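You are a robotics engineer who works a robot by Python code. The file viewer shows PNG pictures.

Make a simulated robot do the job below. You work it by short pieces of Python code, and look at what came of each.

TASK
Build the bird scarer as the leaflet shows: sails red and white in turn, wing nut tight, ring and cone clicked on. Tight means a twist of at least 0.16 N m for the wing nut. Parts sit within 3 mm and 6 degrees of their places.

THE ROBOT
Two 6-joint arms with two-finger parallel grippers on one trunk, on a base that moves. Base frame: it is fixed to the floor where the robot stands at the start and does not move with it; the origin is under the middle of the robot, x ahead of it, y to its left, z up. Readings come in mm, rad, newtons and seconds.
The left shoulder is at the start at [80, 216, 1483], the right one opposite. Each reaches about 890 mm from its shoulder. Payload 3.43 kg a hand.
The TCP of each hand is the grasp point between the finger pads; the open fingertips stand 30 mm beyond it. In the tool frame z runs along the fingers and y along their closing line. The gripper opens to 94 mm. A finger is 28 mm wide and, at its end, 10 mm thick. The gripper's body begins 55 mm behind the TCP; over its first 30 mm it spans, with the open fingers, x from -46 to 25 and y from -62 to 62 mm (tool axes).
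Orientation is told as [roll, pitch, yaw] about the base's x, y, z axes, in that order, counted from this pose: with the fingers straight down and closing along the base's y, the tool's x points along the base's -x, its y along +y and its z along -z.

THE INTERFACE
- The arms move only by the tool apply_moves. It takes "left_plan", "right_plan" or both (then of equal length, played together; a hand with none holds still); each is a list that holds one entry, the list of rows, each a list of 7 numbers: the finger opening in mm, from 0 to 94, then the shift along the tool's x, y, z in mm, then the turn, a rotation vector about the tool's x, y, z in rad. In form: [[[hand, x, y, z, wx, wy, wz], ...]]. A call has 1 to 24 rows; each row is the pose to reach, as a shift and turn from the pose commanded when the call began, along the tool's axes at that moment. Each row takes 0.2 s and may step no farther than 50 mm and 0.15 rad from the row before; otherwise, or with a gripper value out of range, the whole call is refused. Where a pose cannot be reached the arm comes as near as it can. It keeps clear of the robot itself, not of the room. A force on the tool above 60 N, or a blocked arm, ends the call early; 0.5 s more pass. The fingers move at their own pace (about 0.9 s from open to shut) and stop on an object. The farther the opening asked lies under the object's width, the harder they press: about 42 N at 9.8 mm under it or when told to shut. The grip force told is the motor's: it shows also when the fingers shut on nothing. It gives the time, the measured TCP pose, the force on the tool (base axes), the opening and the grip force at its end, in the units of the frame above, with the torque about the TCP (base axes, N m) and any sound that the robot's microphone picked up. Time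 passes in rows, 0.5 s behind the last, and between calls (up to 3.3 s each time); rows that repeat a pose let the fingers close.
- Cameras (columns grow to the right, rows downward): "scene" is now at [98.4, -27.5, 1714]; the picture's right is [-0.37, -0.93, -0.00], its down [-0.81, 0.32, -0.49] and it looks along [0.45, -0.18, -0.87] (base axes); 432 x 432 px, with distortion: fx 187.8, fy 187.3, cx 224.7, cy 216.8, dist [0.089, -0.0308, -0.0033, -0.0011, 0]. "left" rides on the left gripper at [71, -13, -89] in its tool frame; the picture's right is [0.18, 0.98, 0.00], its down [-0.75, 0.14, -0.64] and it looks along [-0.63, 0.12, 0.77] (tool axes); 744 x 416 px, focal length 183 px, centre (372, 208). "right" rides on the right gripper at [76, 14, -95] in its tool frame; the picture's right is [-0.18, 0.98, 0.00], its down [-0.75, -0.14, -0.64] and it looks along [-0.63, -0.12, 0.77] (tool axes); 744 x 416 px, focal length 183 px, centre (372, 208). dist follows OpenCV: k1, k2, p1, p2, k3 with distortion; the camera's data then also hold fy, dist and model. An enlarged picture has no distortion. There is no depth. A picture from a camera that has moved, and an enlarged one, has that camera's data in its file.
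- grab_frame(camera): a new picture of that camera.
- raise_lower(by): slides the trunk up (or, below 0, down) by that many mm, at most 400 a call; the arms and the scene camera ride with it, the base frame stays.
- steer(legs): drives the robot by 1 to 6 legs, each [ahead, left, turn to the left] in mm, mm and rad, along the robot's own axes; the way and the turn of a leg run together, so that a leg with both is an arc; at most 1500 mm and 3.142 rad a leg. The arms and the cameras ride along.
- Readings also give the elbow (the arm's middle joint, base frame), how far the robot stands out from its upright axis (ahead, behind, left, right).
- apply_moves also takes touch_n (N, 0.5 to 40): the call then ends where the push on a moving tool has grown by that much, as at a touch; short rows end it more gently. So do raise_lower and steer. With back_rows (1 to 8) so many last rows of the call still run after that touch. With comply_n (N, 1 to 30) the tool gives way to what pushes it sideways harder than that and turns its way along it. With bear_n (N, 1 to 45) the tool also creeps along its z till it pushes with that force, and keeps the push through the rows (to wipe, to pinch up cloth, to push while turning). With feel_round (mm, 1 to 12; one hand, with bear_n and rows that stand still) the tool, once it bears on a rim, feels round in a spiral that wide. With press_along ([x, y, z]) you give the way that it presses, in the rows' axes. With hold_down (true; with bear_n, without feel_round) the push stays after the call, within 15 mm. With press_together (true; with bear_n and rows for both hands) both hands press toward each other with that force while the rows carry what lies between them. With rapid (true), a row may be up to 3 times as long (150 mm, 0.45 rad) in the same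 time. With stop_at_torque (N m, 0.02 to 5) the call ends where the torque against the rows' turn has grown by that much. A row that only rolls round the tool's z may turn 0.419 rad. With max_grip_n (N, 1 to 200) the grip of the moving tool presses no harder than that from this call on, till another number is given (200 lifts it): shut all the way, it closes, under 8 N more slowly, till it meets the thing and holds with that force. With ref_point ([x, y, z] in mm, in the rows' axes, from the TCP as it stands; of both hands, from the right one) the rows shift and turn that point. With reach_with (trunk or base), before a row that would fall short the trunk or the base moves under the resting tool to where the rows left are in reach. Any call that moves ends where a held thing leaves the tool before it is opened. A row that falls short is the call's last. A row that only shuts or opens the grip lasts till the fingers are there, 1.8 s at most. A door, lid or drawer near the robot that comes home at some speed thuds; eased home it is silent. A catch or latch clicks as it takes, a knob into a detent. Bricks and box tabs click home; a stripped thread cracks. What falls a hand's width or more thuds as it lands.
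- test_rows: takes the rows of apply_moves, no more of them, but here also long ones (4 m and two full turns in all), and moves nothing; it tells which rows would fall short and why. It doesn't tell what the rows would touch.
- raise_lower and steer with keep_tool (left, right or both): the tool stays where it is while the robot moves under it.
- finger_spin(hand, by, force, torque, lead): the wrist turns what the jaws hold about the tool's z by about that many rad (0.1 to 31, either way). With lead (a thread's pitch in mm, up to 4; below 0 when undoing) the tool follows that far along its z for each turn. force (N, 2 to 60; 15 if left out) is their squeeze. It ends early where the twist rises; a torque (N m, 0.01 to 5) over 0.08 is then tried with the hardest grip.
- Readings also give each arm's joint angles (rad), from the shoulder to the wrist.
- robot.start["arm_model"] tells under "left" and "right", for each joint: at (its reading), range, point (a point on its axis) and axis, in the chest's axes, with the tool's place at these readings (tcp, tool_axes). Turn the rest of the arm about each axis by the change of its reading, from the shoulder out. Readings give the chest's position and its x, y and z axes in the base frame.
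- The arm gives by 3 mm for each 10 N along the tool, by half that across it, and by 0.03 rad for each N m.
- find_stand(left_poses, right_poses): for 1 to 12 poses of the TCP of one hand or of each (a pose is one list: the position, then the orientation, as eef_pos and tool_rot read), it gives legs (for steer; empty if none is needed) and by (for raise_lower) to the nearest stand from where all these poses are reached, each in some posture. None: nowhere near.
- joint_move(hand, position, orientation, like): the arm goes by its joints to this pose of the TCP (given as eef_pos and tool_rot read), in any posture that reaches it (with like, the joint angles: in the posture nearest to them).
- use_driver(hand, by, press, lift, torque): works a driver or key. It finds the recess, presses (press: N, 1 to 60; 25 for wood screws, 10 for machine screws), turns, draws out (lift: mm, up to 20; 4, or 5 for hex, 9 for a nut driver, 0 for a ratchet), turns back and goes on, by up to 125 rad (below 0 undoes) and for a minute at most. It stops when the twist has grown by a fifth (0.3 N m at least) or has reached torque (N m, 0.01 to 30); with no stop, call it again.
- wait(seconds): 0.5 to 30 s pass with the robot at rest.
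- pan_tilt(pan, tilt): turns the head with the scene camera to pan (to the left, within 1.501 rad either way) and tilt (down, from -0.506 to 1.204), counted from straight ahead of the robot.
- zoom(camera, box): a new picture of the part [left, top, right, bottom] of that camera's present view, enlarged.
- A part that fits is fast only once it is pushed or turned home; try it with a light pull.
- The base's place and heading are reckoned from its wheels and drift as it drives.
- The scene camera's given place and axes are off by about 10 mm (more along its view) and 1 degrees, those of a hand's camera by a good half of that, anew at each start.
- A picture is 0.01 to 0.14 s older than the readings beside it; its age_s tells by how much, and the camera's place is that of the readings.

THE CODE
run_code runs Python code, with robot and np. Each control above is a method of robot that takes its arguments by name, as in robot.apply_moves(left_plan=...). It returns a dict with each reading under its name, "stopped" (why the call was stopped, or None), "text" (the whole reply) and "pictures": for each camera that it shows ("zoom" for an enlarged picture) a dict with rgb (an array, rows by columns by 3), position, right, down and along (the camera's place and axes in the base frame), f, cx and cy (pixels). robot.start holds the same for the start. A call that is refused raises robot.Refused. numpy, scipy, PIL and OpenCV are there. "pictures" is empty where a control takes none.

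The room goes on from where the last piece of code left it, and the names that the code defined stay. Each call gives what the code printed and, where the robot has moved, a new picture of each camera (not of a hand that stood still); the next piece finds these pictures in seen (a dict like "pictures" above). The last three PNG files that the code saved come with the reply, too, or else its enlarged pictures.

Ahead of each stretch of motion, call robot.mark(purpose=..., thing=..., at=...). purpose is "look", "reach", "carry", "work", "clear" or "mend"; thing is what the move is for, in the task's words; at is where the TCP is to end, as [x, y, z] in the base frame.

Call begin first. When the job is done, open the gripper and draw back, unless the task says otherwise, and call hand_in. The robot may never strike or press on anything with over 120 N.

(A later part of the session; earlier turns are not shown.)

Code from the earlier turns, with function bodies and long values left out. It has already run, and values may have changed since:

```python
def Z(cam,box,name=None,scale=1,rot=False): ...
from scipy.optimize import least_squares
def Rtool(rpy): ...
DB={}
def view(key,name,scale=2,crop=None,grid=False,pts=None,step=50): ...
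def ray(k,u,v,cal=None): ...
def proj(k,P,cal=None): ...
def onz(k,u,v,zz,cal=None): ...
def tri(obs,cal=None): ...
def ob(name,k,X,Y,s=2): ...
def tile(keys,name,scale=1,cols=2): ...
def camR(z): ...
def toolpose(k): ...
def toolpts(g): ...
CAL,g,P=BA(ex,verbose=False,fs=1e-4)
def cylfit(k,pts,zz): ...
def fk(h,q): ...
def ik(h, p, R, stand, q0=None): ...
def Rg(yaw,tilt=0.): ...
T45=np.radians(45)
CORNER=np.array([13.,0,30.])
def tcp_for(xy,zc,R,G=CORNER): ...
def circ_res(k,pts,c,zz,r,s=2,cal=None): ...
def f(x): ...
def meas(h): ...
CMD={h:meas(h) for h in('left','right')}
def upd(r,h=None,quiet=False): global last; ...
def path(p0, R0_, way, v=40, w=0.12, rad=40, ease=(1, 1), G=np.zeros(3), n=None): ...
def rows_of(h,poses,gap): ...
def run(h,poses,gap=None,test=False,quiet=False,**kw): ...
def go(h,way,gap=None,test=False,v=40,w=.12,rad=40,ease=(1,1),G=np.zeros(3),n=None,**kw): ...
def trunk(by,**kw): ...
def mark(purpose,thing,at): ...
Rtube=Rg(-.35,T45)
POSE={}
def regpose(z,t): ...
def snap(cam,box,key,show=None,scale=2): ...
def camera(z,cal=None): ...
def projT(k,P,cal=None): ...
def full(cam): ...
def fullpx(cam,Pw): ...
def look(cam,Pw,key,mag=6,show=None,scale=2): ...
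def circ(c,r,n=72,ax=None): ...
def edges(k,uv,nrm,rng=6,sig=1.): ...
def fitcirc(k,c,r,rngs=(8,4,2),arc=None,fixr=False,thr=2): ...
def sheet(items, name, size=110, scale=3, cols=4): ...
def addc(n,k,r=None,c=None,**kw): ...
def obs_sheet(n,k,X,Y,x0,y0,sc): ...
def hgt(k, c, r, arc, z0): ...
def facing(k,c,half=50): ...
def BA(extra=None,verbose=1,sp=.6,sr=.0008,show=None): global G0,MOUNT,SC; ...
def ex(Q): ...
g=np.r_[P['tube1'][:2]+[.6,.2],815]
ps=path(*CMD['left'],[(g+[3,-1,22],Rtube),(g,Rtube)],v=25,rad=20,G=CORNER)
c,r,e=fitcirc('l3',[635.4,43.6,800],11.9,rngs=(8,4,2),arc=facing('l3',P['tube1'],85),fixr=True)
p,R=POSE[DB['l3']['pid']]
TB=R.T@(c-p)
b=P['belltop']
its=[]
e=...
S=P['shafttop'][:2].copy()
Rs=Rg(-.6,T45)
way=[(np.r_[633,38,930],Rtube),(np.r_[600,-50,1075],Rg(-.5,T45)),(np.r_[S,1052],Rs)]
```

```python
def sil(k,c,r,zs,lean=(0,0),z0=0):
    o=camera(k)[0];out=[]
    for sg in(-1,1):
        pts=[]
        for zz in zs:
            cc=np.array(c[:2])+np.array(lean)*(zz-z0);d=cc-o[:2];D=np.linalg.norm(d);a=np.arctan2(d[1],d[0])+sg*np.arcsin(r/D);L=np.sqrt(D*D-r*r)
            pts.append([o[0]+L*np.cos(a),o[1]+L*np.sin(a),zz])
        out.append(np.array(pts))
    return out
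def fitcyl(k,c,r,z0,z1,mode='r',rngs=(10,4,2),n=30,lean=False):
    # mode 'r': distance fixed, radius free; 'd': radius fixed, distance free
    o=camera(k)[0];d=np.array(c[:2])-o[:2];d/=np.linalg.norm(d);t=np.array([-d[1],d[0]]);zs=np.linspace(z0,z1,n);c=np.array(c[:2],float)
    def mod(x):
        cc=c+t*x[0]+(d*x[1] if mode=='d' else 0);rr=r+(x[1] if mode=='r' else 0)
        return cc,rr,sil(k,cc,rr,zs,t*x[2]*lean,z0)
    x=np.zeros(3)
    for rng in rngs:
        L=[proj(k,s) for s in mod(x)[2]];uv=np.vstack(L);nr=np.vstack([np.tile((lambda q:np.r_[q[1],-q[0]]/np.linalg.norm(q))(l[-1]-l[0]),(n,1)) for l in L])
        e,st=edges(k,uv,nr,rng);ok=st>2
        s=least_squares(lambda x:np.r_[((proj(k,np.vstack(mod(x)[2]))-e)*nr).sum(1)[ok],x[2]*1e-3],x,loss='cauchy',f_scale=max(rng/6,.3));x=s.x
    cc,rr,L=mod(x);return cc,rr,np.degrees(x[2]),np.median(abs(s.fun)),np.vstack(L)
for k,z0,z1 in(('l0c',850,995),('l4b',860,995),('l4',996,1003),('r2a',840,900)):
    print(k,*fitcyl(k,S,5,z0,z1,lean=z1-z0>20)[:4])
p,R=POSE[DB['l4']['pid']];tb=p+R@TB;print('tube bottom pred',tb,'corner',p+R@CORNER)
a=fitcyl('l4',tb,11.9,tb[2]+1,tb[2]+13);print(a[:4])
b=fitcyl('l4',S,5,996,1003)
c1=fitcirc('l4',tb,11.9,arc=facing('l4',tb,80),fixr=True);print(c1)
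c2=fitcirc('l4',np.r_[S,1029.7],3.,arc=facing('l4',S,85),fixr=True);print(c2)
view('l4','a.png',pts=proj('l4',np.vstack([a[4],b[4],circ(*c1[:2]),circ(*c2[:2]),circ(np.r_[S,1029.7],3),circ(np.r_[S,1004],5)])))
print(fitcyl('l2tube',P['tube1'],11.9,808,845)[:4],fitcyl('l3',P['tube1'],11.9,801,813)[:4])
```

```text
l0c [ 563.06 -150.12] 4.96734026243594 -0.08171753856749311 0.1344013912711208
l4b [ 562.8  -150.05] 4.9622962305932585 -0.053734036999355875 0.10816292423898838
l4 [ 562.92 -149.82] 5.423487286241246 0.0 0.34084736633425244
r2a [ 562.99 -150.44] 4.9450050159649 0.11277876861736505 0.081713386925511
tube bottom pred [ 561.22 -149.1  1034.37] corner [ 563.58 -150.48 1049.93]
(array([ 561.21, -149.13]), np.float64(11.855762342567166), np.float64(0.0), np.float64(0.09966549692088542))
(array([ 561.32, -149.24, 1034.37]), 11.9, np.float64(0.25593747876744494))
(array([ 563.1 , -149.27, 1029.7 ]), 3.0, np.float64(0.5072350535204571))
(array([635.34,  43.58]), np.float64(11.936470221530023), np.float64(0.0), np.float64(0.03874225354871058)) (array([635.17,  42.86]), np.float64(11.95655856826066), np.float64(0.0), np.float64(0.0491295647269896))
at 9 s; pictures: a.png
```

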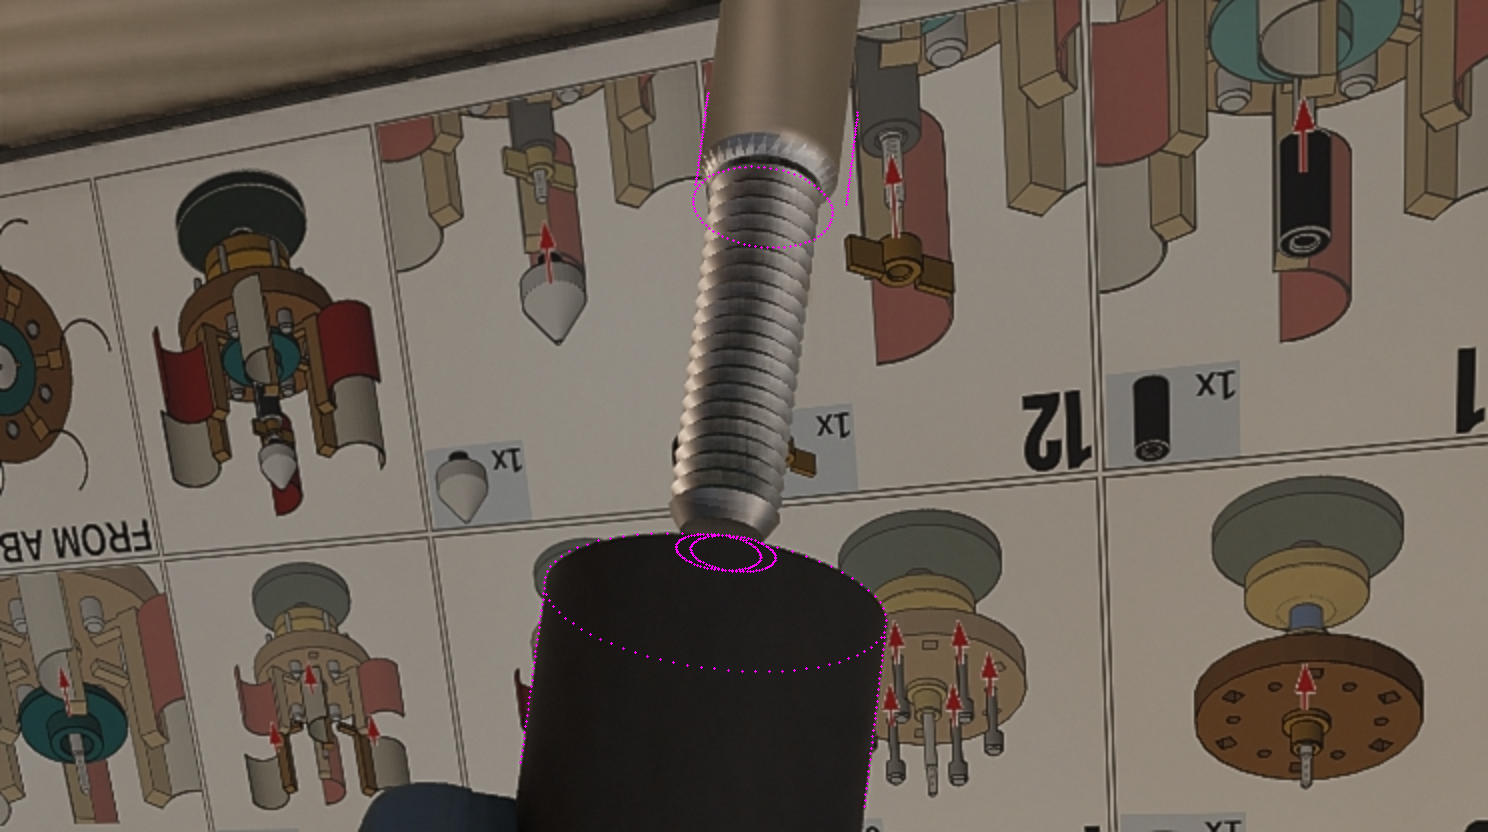

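```python
def rel(h,ds,gap=None,**kw):
    p,R=CMD[h];return run(h,[(p+np.array(d,float),R) for d in ds],gap,**kw)
rel('left',[[.8,-.35,-2],[.9,-.35,-7],[.9,-.35,-15],[.9,-.35,-25],[.9,-.35,-35],[.9,-.35,-45],[.9,-.35,-52]],gap=12,touch_n=6);
snap('left',[310,60,460,230],'l5','a.png')
```

```text
t 11.8 stopped: None
  left [554.2, -145.2, 1031.7] [0.003, -0.785, -0.595] F [2.6, 0.0, 1.1] T [0.0, -0.08, -0.02] gap 22.0 41.1 q [-0.67, 0.318, 0.0, 1.705, -0.056, -1.239, 0.072]
  chest [1.6, 0.6, 1403.5] [-1.1, 2.6, 0.0]
  > left joints allow a turn about the tool's z of: [2.967, -2.793]
  meas-cmd [ 0.51 -1.41  1.29] [ 0.11 -0.05  0.41]
at 12 s; pictures: scene, left, a.png
```

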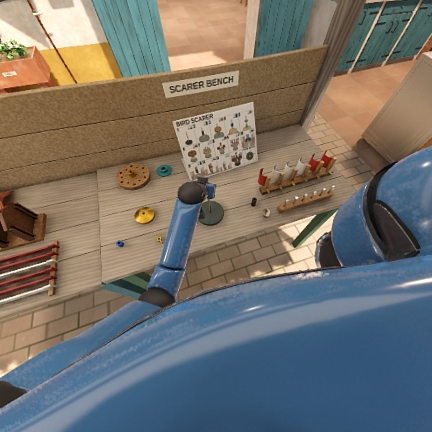

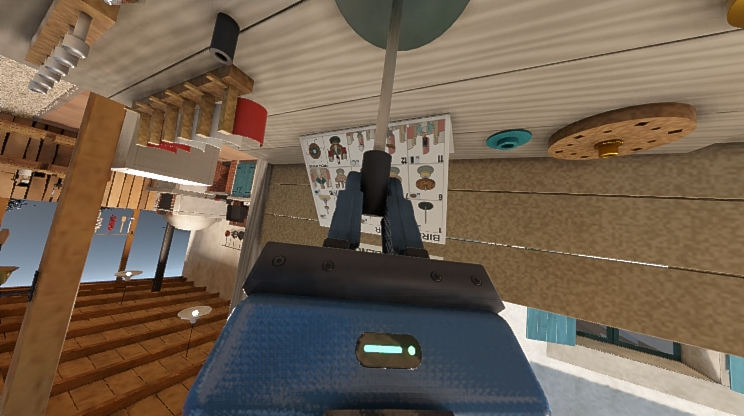

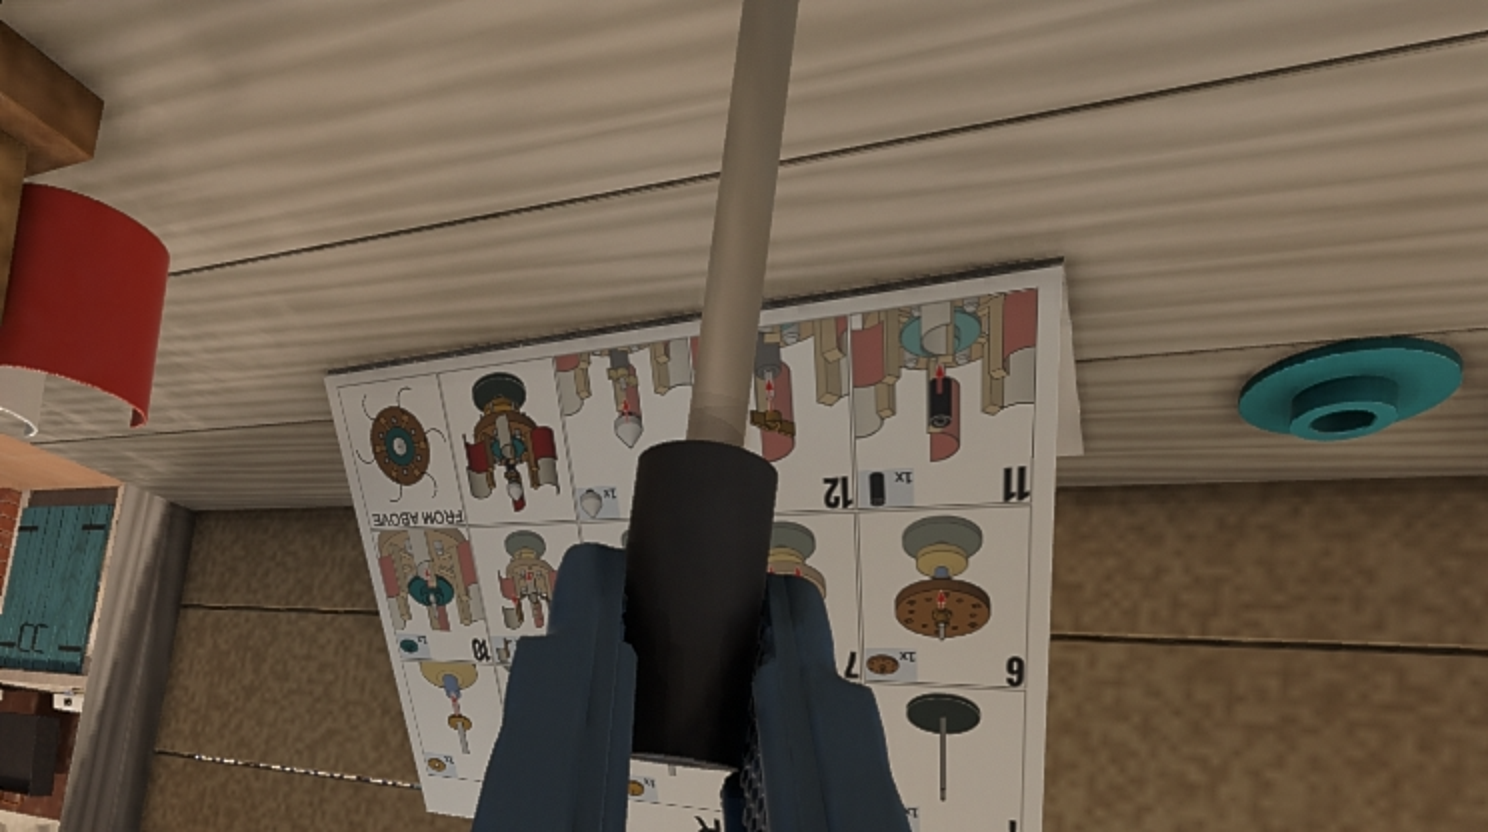

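```python
zs=np.linspace(-12,-156,13).tolist()+[-161,-164,-166,-168]
rel('left',[[.5,0,z] for z in zs],gap=12,touch_n=7);
p,R=meas('left');print('corner',p+R@CORNER,'tube bottom',p+R@TB)
snap('left',[280,110,480,240],'l6','a.png')
```

```text
t 19.2 stopped: None
  left [555.1, -143.9, 863.6] [-0.003, -0.786, -0.597] F [-1.4, -2.6, 4.4] T [-0.04, -0.04, 0.01] gap 21.9 41.1 q [-0.663, 0.281, 0.0, 1.23, -0.068, -0.728, 0.099]
  chest [-1.0, 0.0, 1403.5] [-1.2, 2.6, 0.0]
  > left joints allow a turn about the tool's z of: [2.967, -2.793]
  meas-cmd [ 0.91 -0.11  1.19] [-0.12  0.04  0.05]
corner [ 565.01 -150.74  833.2 ] tube bottom [ 562.7  -149.43  817.63]
at 19 s; pictures: scene, left, a.png
```

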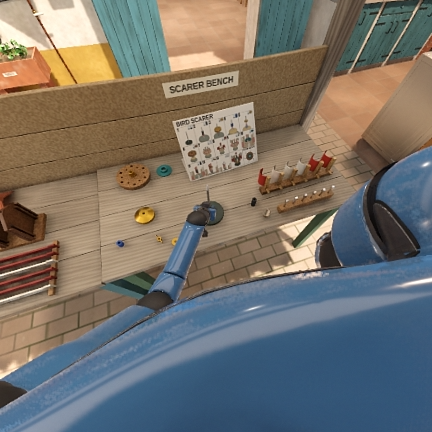

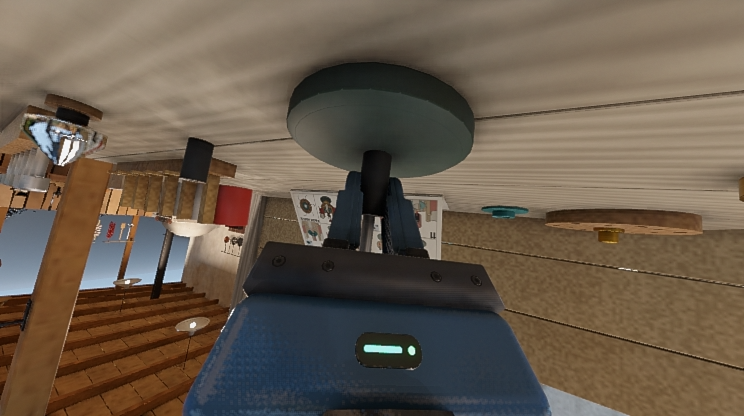

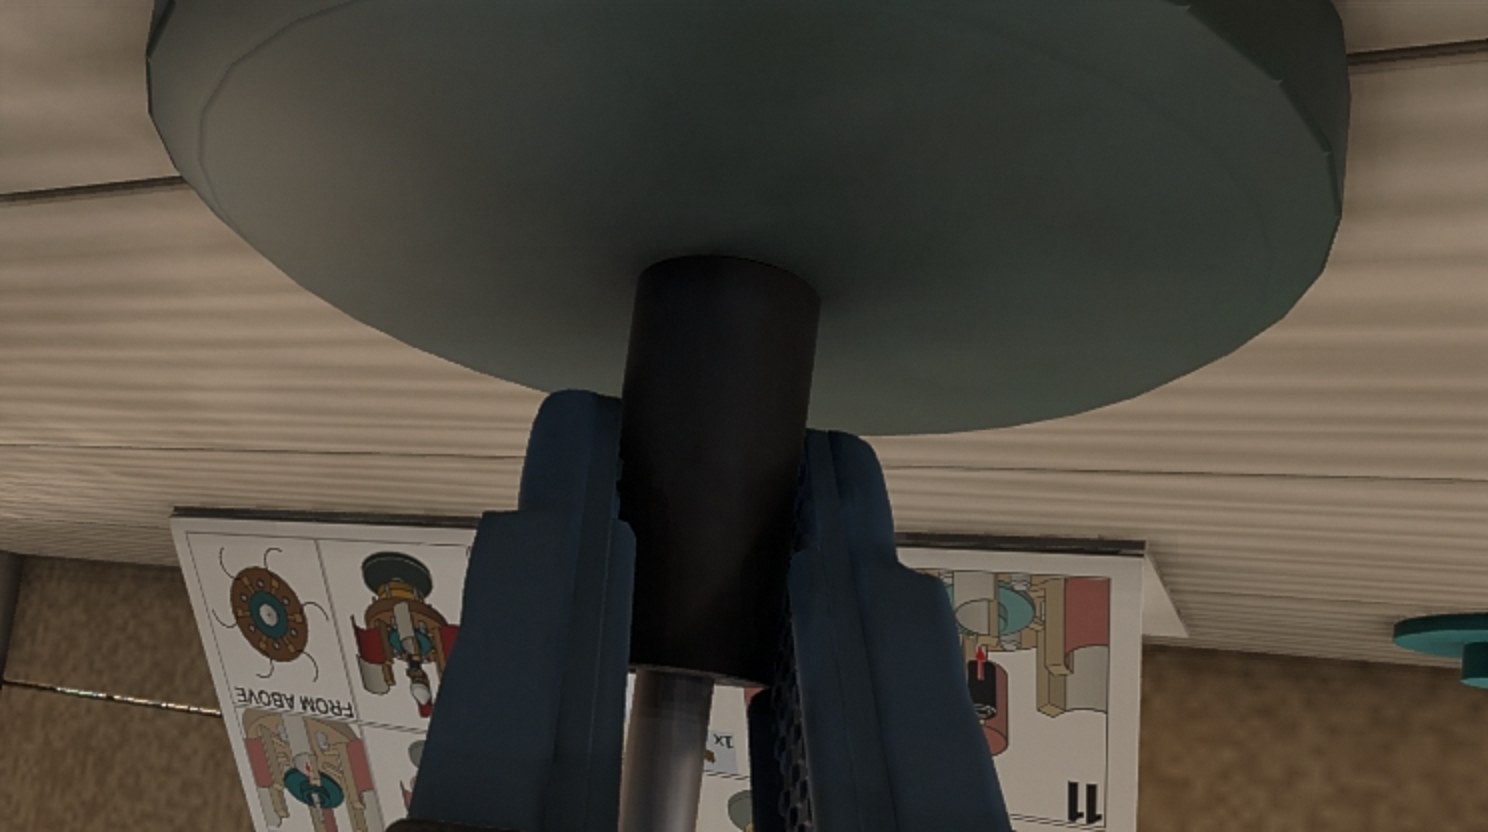

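```python
snap('left',[0,85,150,175],'l6cone','b.png');snap('left',[100,130,270,235],'l6sail','c.png')
Rb=Rg(-.2,T45);hb=np.array([np.cos(-.2),np.sin(-.2),0]);hs=np.array([np.cos(-.6),np.sin(-.6),0])
c0=CMD['left'][0]+CMD['left'][1]@CORNER
mark('clear','first black tube',CMD['left'][0]-hs*50+[0,0,20])
ps=path(*CMD['left'],[(c0-hs*55+[0,0,18],Rs)],G=CORNER,ease=(1,0),v=25)
bell=np.r_[P['belltop'][:2],0]
way=[(c0-hs*70+[0,0,22],Rs),(np.r_[565,110,865],Rg(-.3,T45)),(bell-hb*42+[0,0,818],Rb)]
ps=[CMD['left']]+path(*CMD['left'],way,G=CORNER,rad=[35,60])
print(len(ps))
mark('reach','bell',bell+[0,0,803]-Rb@CORNER)
run('left',ps,gap=[40,44,55,70,85]+[94]*(len(ps)-5));
snap('left',[280,110,480,240],'l7','a.png')
```

```text
13
t 23.1 stopped: None
  left [616.0, 163.4, 848.0] [-0.001, -0.787, -0.196] F [0.1, -0.5, 0.1] T [-0.03, -0.01, 0.04] gap 94.0 0.1 q [-0.059, 0.119, 0.0, 1.398, 0.148, -0.74, -0.206]
  chest [-0.4, -0.0, 1402.3] [-1.1, 2.6, 0.0]
  > left joints allow a turn about the tool's z of: [2.793, -3.142]
  meas-cmd [-2.51  0.79 -0.41] [-0.06 -0.08  0.19]
at 23 s; pictures: scene, left, b.png, c.png, a.png
```

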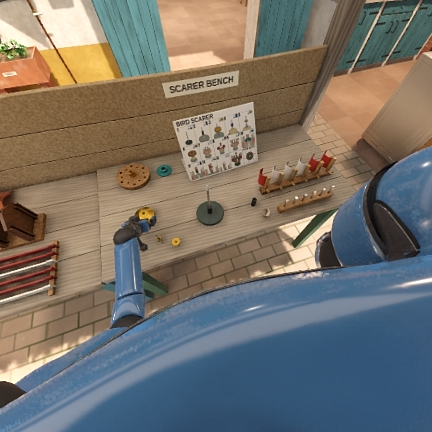

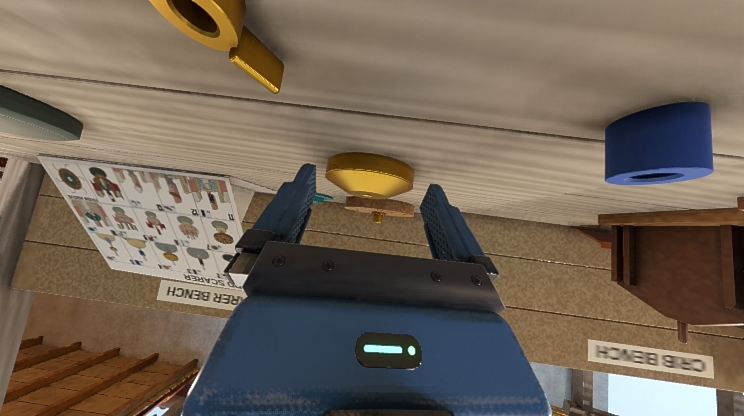

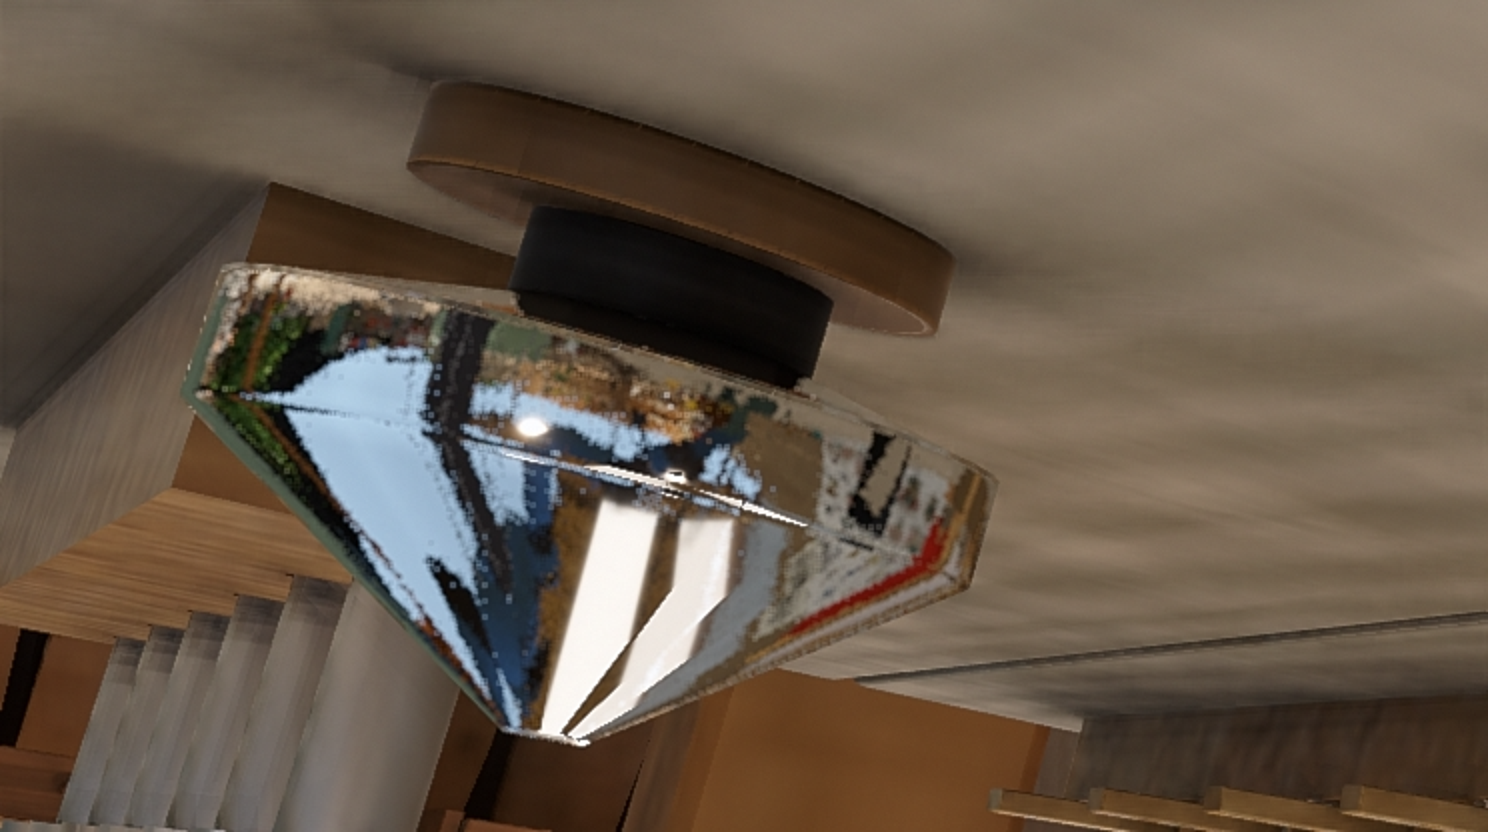

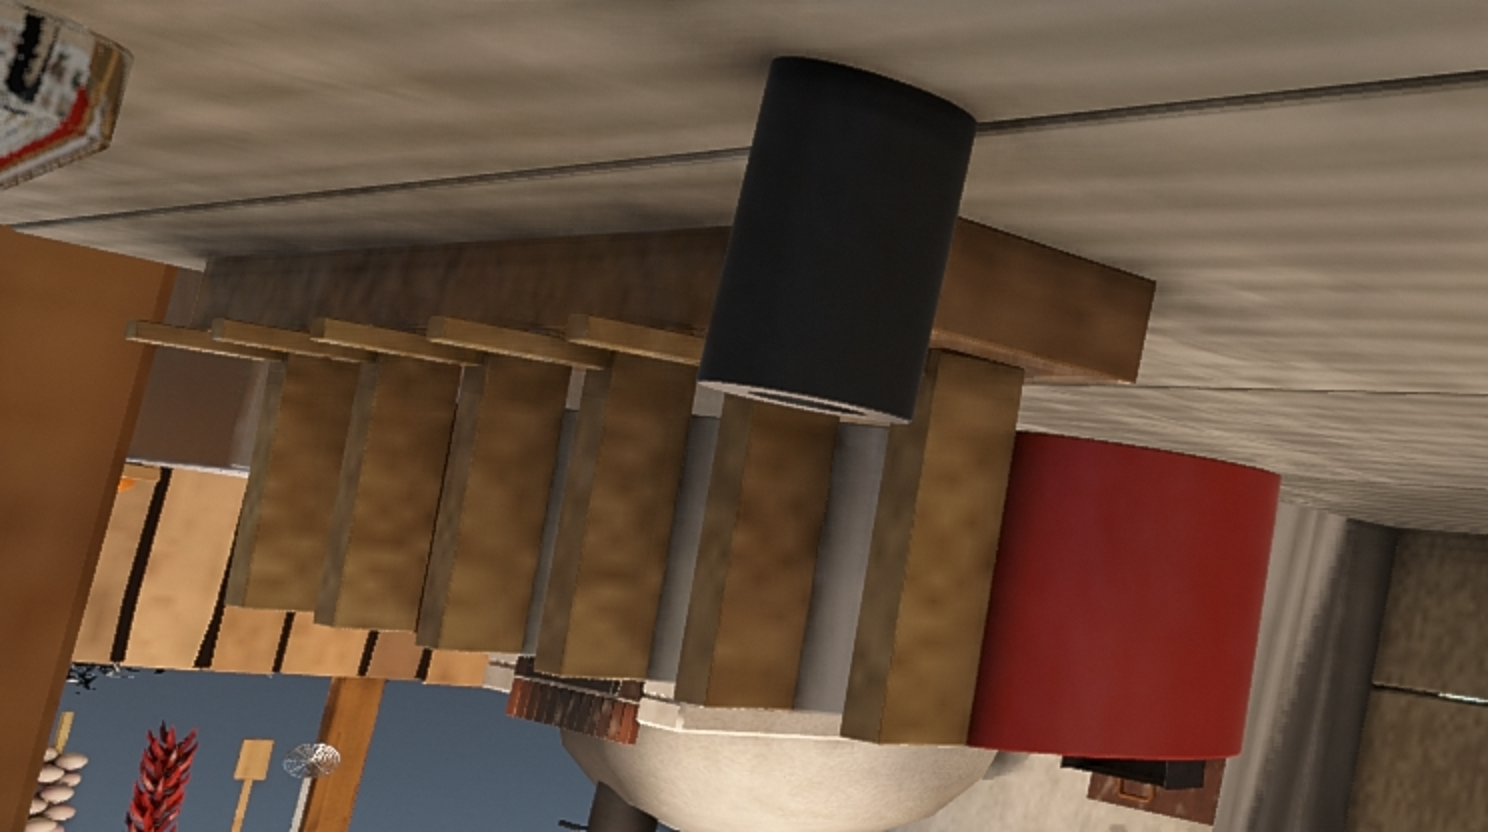

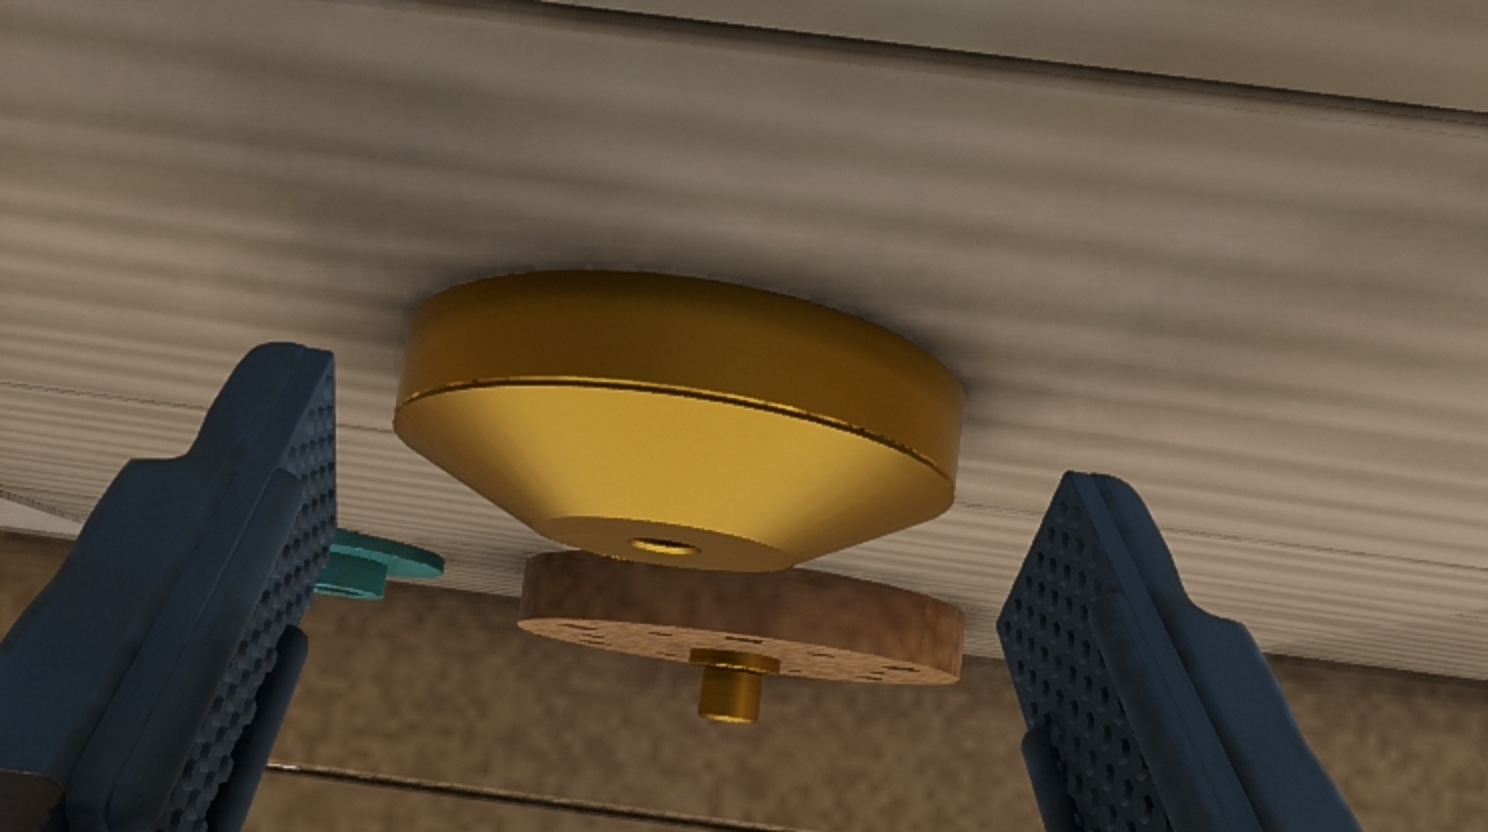

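```python
snap('left',[308,140,432,210],'l7b');snap('left',[590,90,730,195],'l7blue');snap('left',[140,0,300,100],'l7nut','b.png')
look('scene',P['belltop'],'s7bell')
items=[addc('belltop','l7b',rngs=(8,4,2)),addc('bluetop','l7blue',rngs=(12,5,2)),addc('belltop','s7bell',rngs=(3,2))]
sheet(items,'a.png')
BA(ex,show=['belltop','bluetop','shafttop','washer','nut'])
p,R=POSE[DB['l7b']['pid']]
a=fitcyl('l7b',P['belltop'],46,802,813);print(a[:4]);cb=np.r_[a[0],800]
print('corner',p+R@CORNER,'bell rel: ahead',(cb-p-R@CORNER)@hb,'left',(cb-p)@R[:,1],'pose-cmd',p-CMD['left'][0])
print(fitcyl('l3bell',P['belltop'],46,802,813)[:4])
```

```text
belltop l7b [670.77 151.86 828.4 ] 21.8 0.19
bluetop l7blue [560.16 278.7  825.39] 12.1 0.49
belltop s7bell [670.93 151.69 828.4 ] 21.69 0.19
cost 23.8 106
scene [-2.51  7.21 -3.97] [-0.06  1.08  0.58] sd [2.08 2.3  1.59] [0.14 0.12 0.06]
left [ -0.14  -3.95 -22.21] [-0.08 -0.13  0.2 ] sd [0.19 0.48 0.75] [0.08 0.07 0.06]
right [-1.18  1.15  0.6 ] [-0.22 -0.71 -0.38] sd [0.13 0.47 0.69] [0.09 0.05 0.05]
g [ 13.66  48.09  30.11  24.64  39.53  21.7  -64.44] [  87.95  -16.31 -103.51] [ 74.97  12.61 -95.28]
('left', 23.1) [ 0.26 -0.06  0.08] [ 0. -0. -0.]
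shafttop [ 562.69 -150.22 1029.55] [0.62 0.54 0.88] [0.3 0.3 0.  0.3]
washer [475.1   50.14 814.8 ] [0.76 0.51 1.39] [0.5 0.5 0.3 0.5]
nut [519.75 117.54 811.36] [0.76 0.68 1.39] [0.2 0.4 0.1 0.1]
bluetop [561.24 279.51 825.1 ] [0.79 0.74 0.64] [0.1 0.2 0.4 0. ]
belltop [671.22 151.78 828.36] [0.71 0.47 0.61] [0.2 0.2 0.2 0.1 0.4]
(array([671.22, 151.85]), np.float64(45.787758170610104), np.float64(0.0), np.float64(0.1798837672815224))
corner [628.35 160.77 817.91] bell rel: ahead 43.79407097646469 left -0.3563236194376879 pose-cmd [-1.99  0.54 -0.11]
(array([671.22, 151.77]), np.float64(45.87792636284685), np.float64(0.0), np.float64(0.12096817902259589))
at 23 s; pictures: b.png, a.png
```

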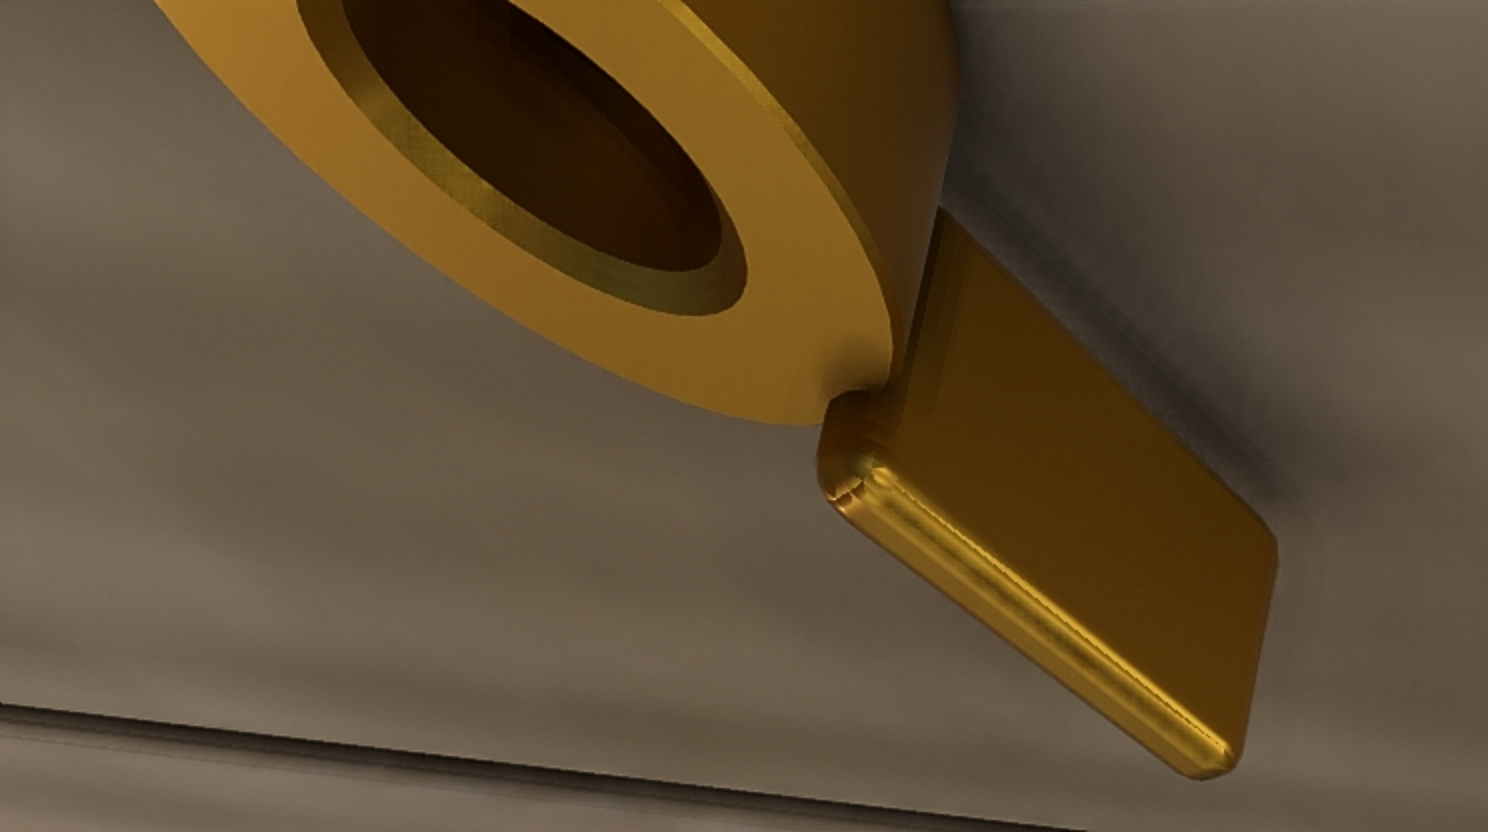

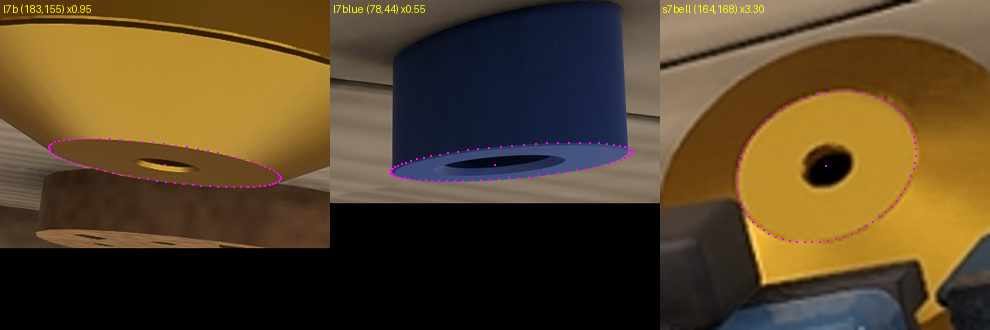

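```python
lat=np.array([-hb[1],hb[0],0])
ds=[hb*a-lat*.35*min(1,a/20)+[0,0,z] for a,z in((4,-3),(9,-7),(14,-11),(19,-13.5),(24,-15),(29,-15.3),(34,-15.3),(38.5,-15.3),(42,-15.3),(43.3,-15.3))]
rel('left',ds,gap=94,touch_n=6);
snap('left',[290,125,470,225],'l8','a.png')
p,R=POSE[DB['l8']['pid']];a=fitcyl('l8',P['belltop'],45.85,802,812);print(a[:4]);cb=np.r_[a[0],800]
print('corner',p+R@CORNER,'bell rel: ahead',(cb-p-R@CORNER)@hb,'left',(cb-p)@R[:,1],'pose-cmd',p-CMD['left'][0])
```

```text
t 25.7 stopped: None
  left [660.8, 154.0, 832.7] [-0.001, -0.787, -0.196] F [0.5, 0.3, -0.4] T [-0.01, -0.02, -0.02] gap 94.0 0.1 q [-0.075, 0.267, 0.0, 1.15, 0.148, -0.641, -0.208]
  chest [-0.3, -0.0, 1402.3] [-1.1, 2.6, 0.0]
  > left joints allow a turn about the tool's z of: [2.793, -3.142]
  meas-cmd [-0.08  0.33 -0.41] [-0.06 -0.08  0.19]
(array([671.22, 151.77]), np.float64(46.013026896617255), np.float64(0.0), np.float64(0.08346950543866388))
corner [672.59 151.63 803.09] bell rel: ahead -1.3729682878727227 left -0.1331579445162221 pose-cmd [-0.12  0.35  0.37]
at 26 s; pictures: scene, left, a.png
```

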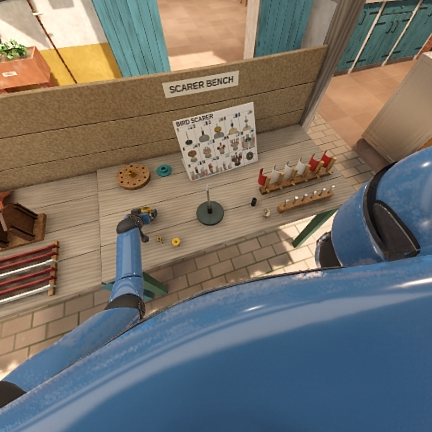

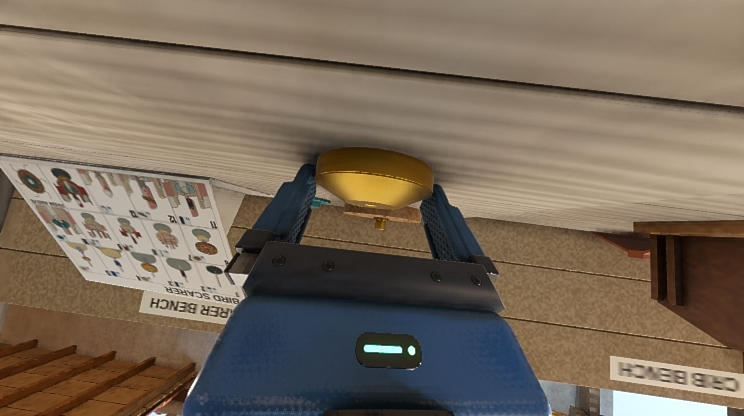

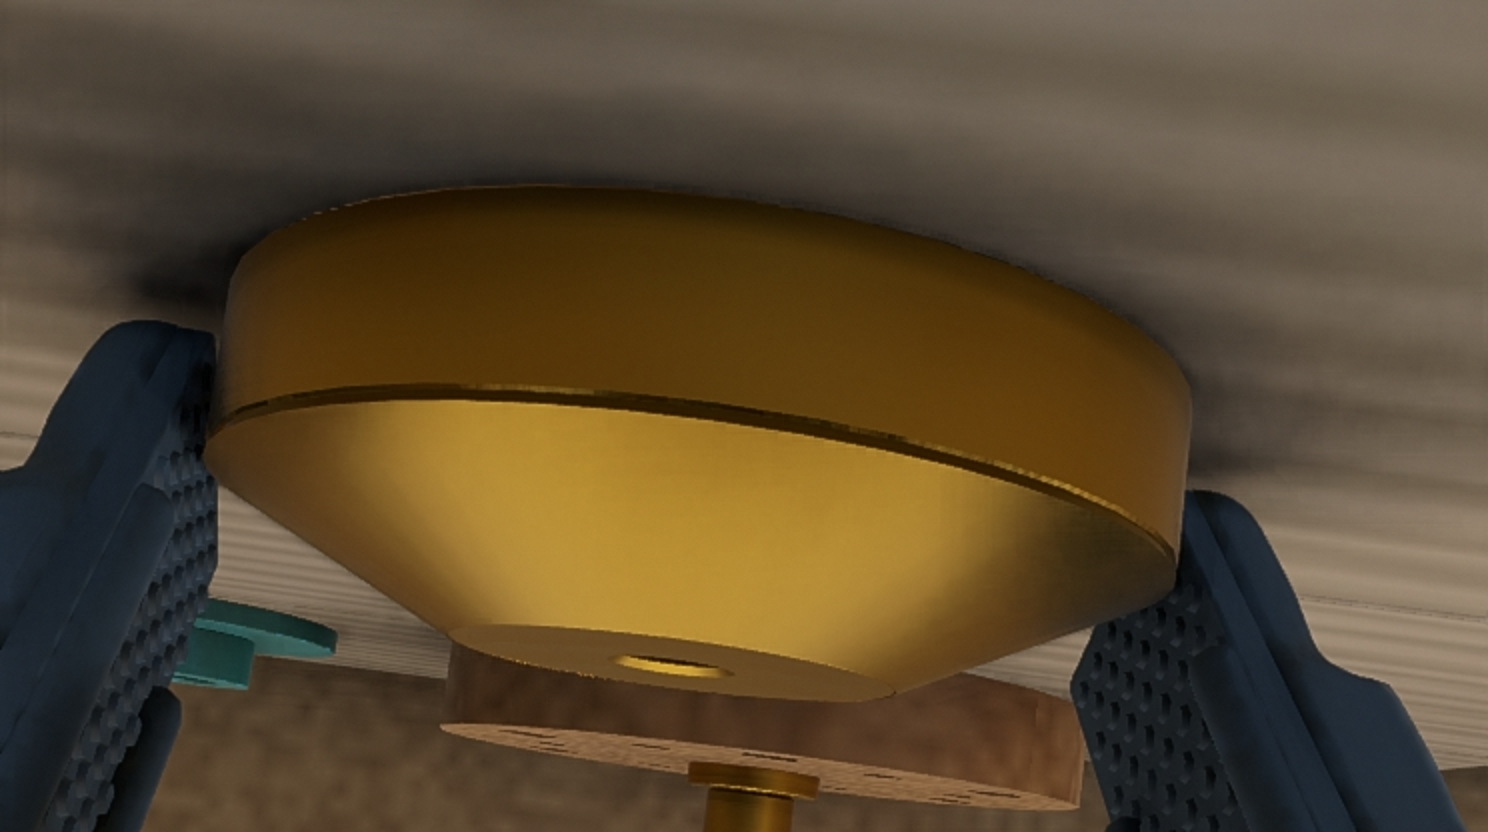

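```python
snap('left',[312,140,436,210],'l8b')
c0=CMD['left'][0]+CMD['left'][1]@CORNER
tgt=np.r_[S+[.3,0],1041]+1.2*hs
way=[(c0+[-3,-3,90],Rb),(np.r_[615,-10,1070],Rg(-.45,T45)),(tgt+[4,14,18],Rs),(tgt,Rs)]
ps=[CMD['left']]+path(*CMD['left'],way,G=CORNER,rad=[50,70,15],v=36)
mark('carry','bell',np.r_[S,846]-Rs@CORNER)
print(len(ps));run('left',ps,gap=78);
snap('left',[312,140,436,210],'l9b');snap('left',[290,60,470,220],'l9','a.png')
print(np.abs(DB['l9b']['rgb'].astype(float)-DB['l8b']['rgb']).mean());tile(['l8b','l9b'],'b.png')
```

```text
17
t 29.8 stopped: None
  left [551.7, -144.5, 1072.1] [-0.002, -0.786, -0.597] F [-1.3, 0.2, -0.7] T [0.0, 0.0, 0.0] gap 91.3 41.3 q [-0.667, 0.36, 0.0, 1.785, -0.049, -1.36, 0.059]
  chest [-0.0, -0.0, 1402.3] [-1.1, 2.6, 0.0]
  > left joints allow a turn about the tool's z of: [2.967, -2.967]
  meas-cmd [-2.38 -0.38  0.69] [-0.09  0.02  0.09]
28.401315222635787
at 30 s; pictures: scene, left, a.png, b.png
```

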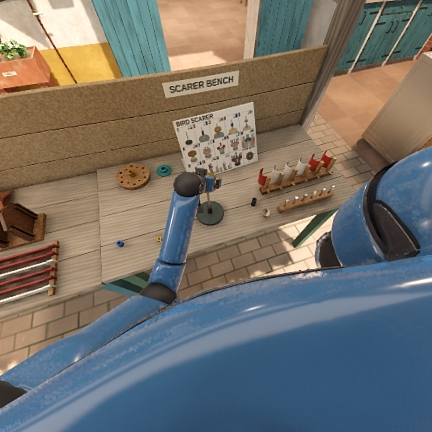

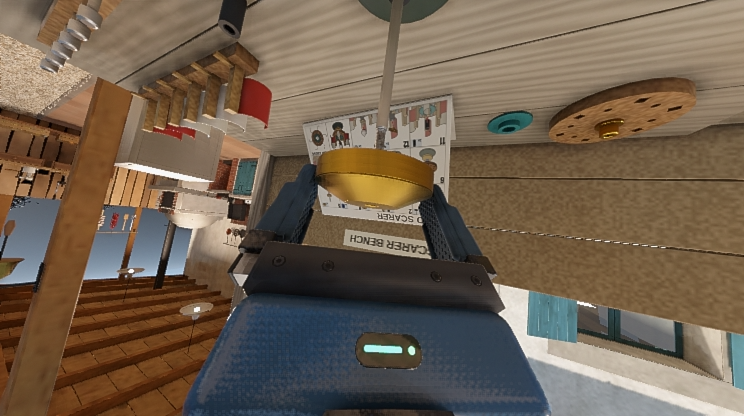

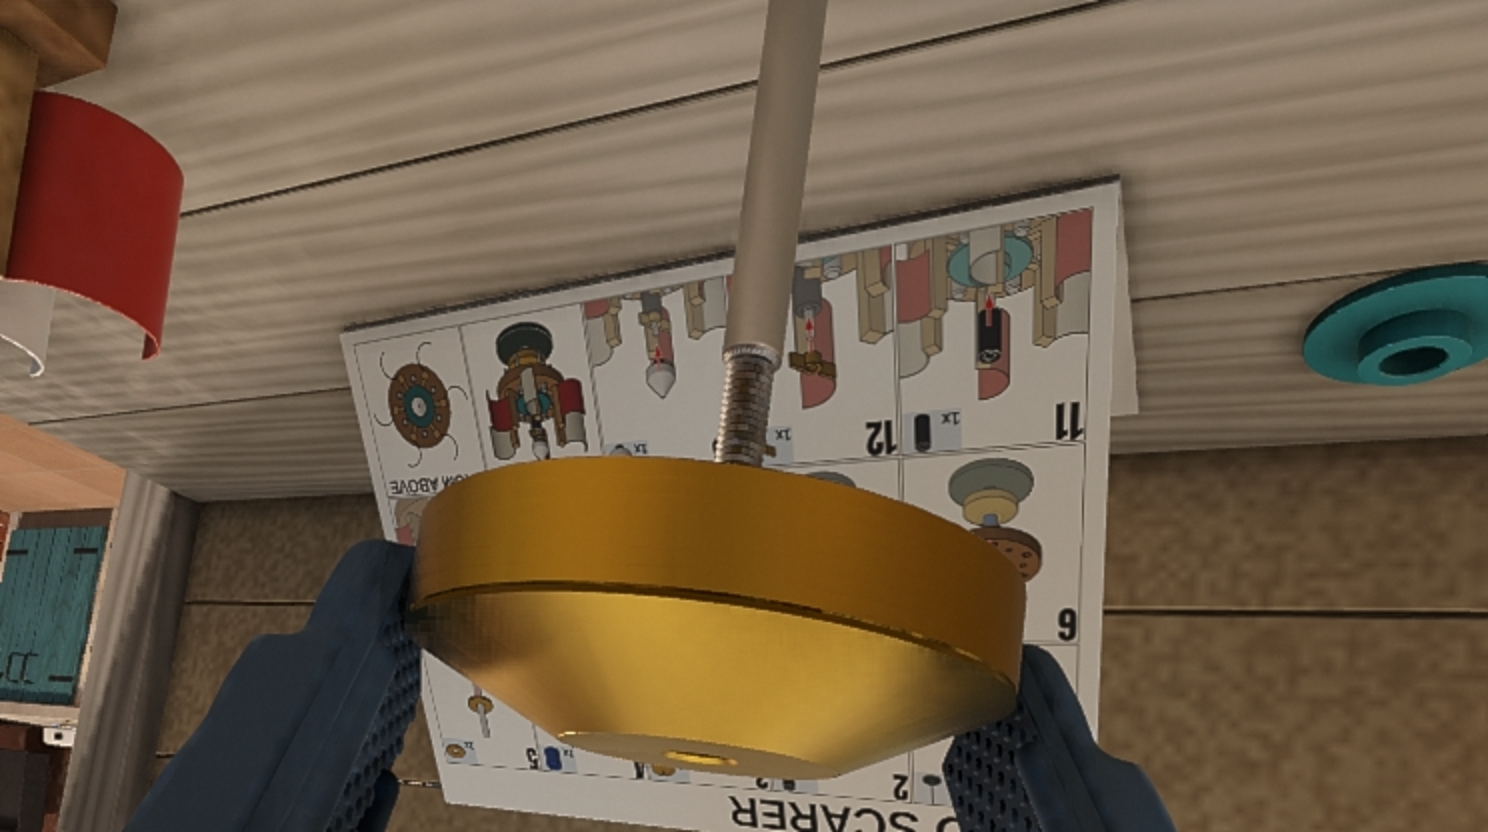

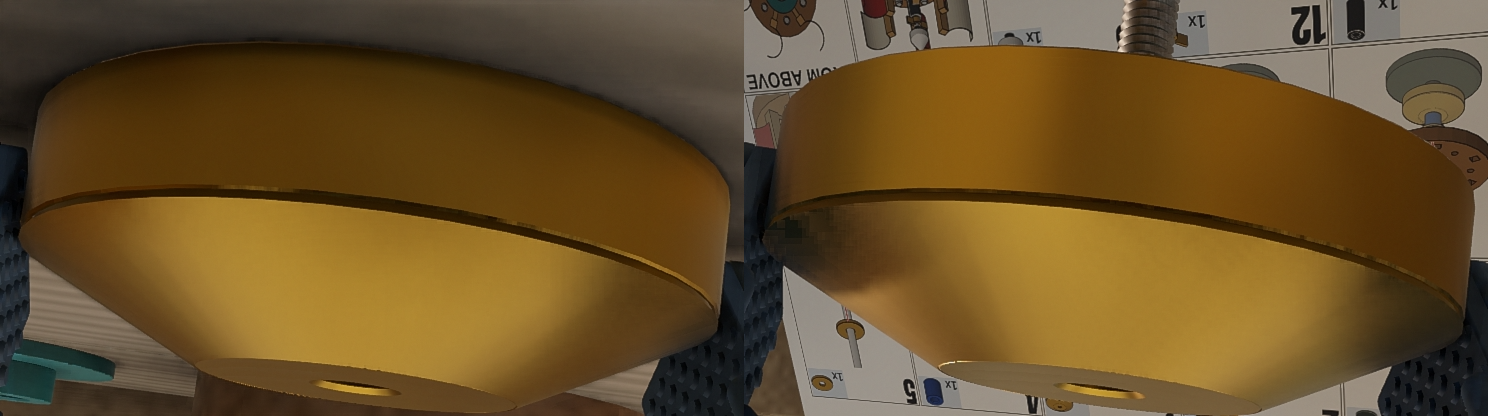

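```python
snap('left',[330,0,454,70],'l9c');snap('left',[322,65,446,135],'l9d')
p,R=POSE[DB['l9b']['pid']];print('pose-cmd',p-CMD['left'][0]);cn=p+R@CORNER;print('corner',cn)
a=fitcyl('l9b',cn-1.2*hs,45.95,cn[2]-1,cn[2]+9,mode='d');print('bell',a[:4],(a[0]-cn[:2])@hs[:2])
for k,z0,z1 in(('l9c',900,955),('l9d',965,997)):
    b=fitcyl(k,S,4.962,z0,z1,mode='d');print(k,b[:4])
b=fitcyl('l9',S,4.962,955,997,mode='d');print(b[:4])
view('l9c','a.png',pts=proj('l9c',np.vstack([circ(np.r_[S,868.5],11.9),circ(np.r_[S,819],64)])))
```

```text
pose-cmd [-2.03 -0.49  1.36]
corner [ 561.97 -151.42 1042.36]
bell (array([ 560.56, -150.55]), 45.95, np.float64(0.0), np.float64(0.18405481478773597)) -1.6568280281806567
l9c (array([ 562.42, -151.33]), 4.962, np.float64(0.0), np.float64(0.09856921530341826))
l9d (array([ 562.19, -151.16]), 4.962, np.float64(0.0), np.float64(0.08829987553745887))
(array([ 562.65, -151.43]), 4.962, np.float64(0.0), np.float64(0.0737877650323721))
at 30 s; pictures: a.png
```

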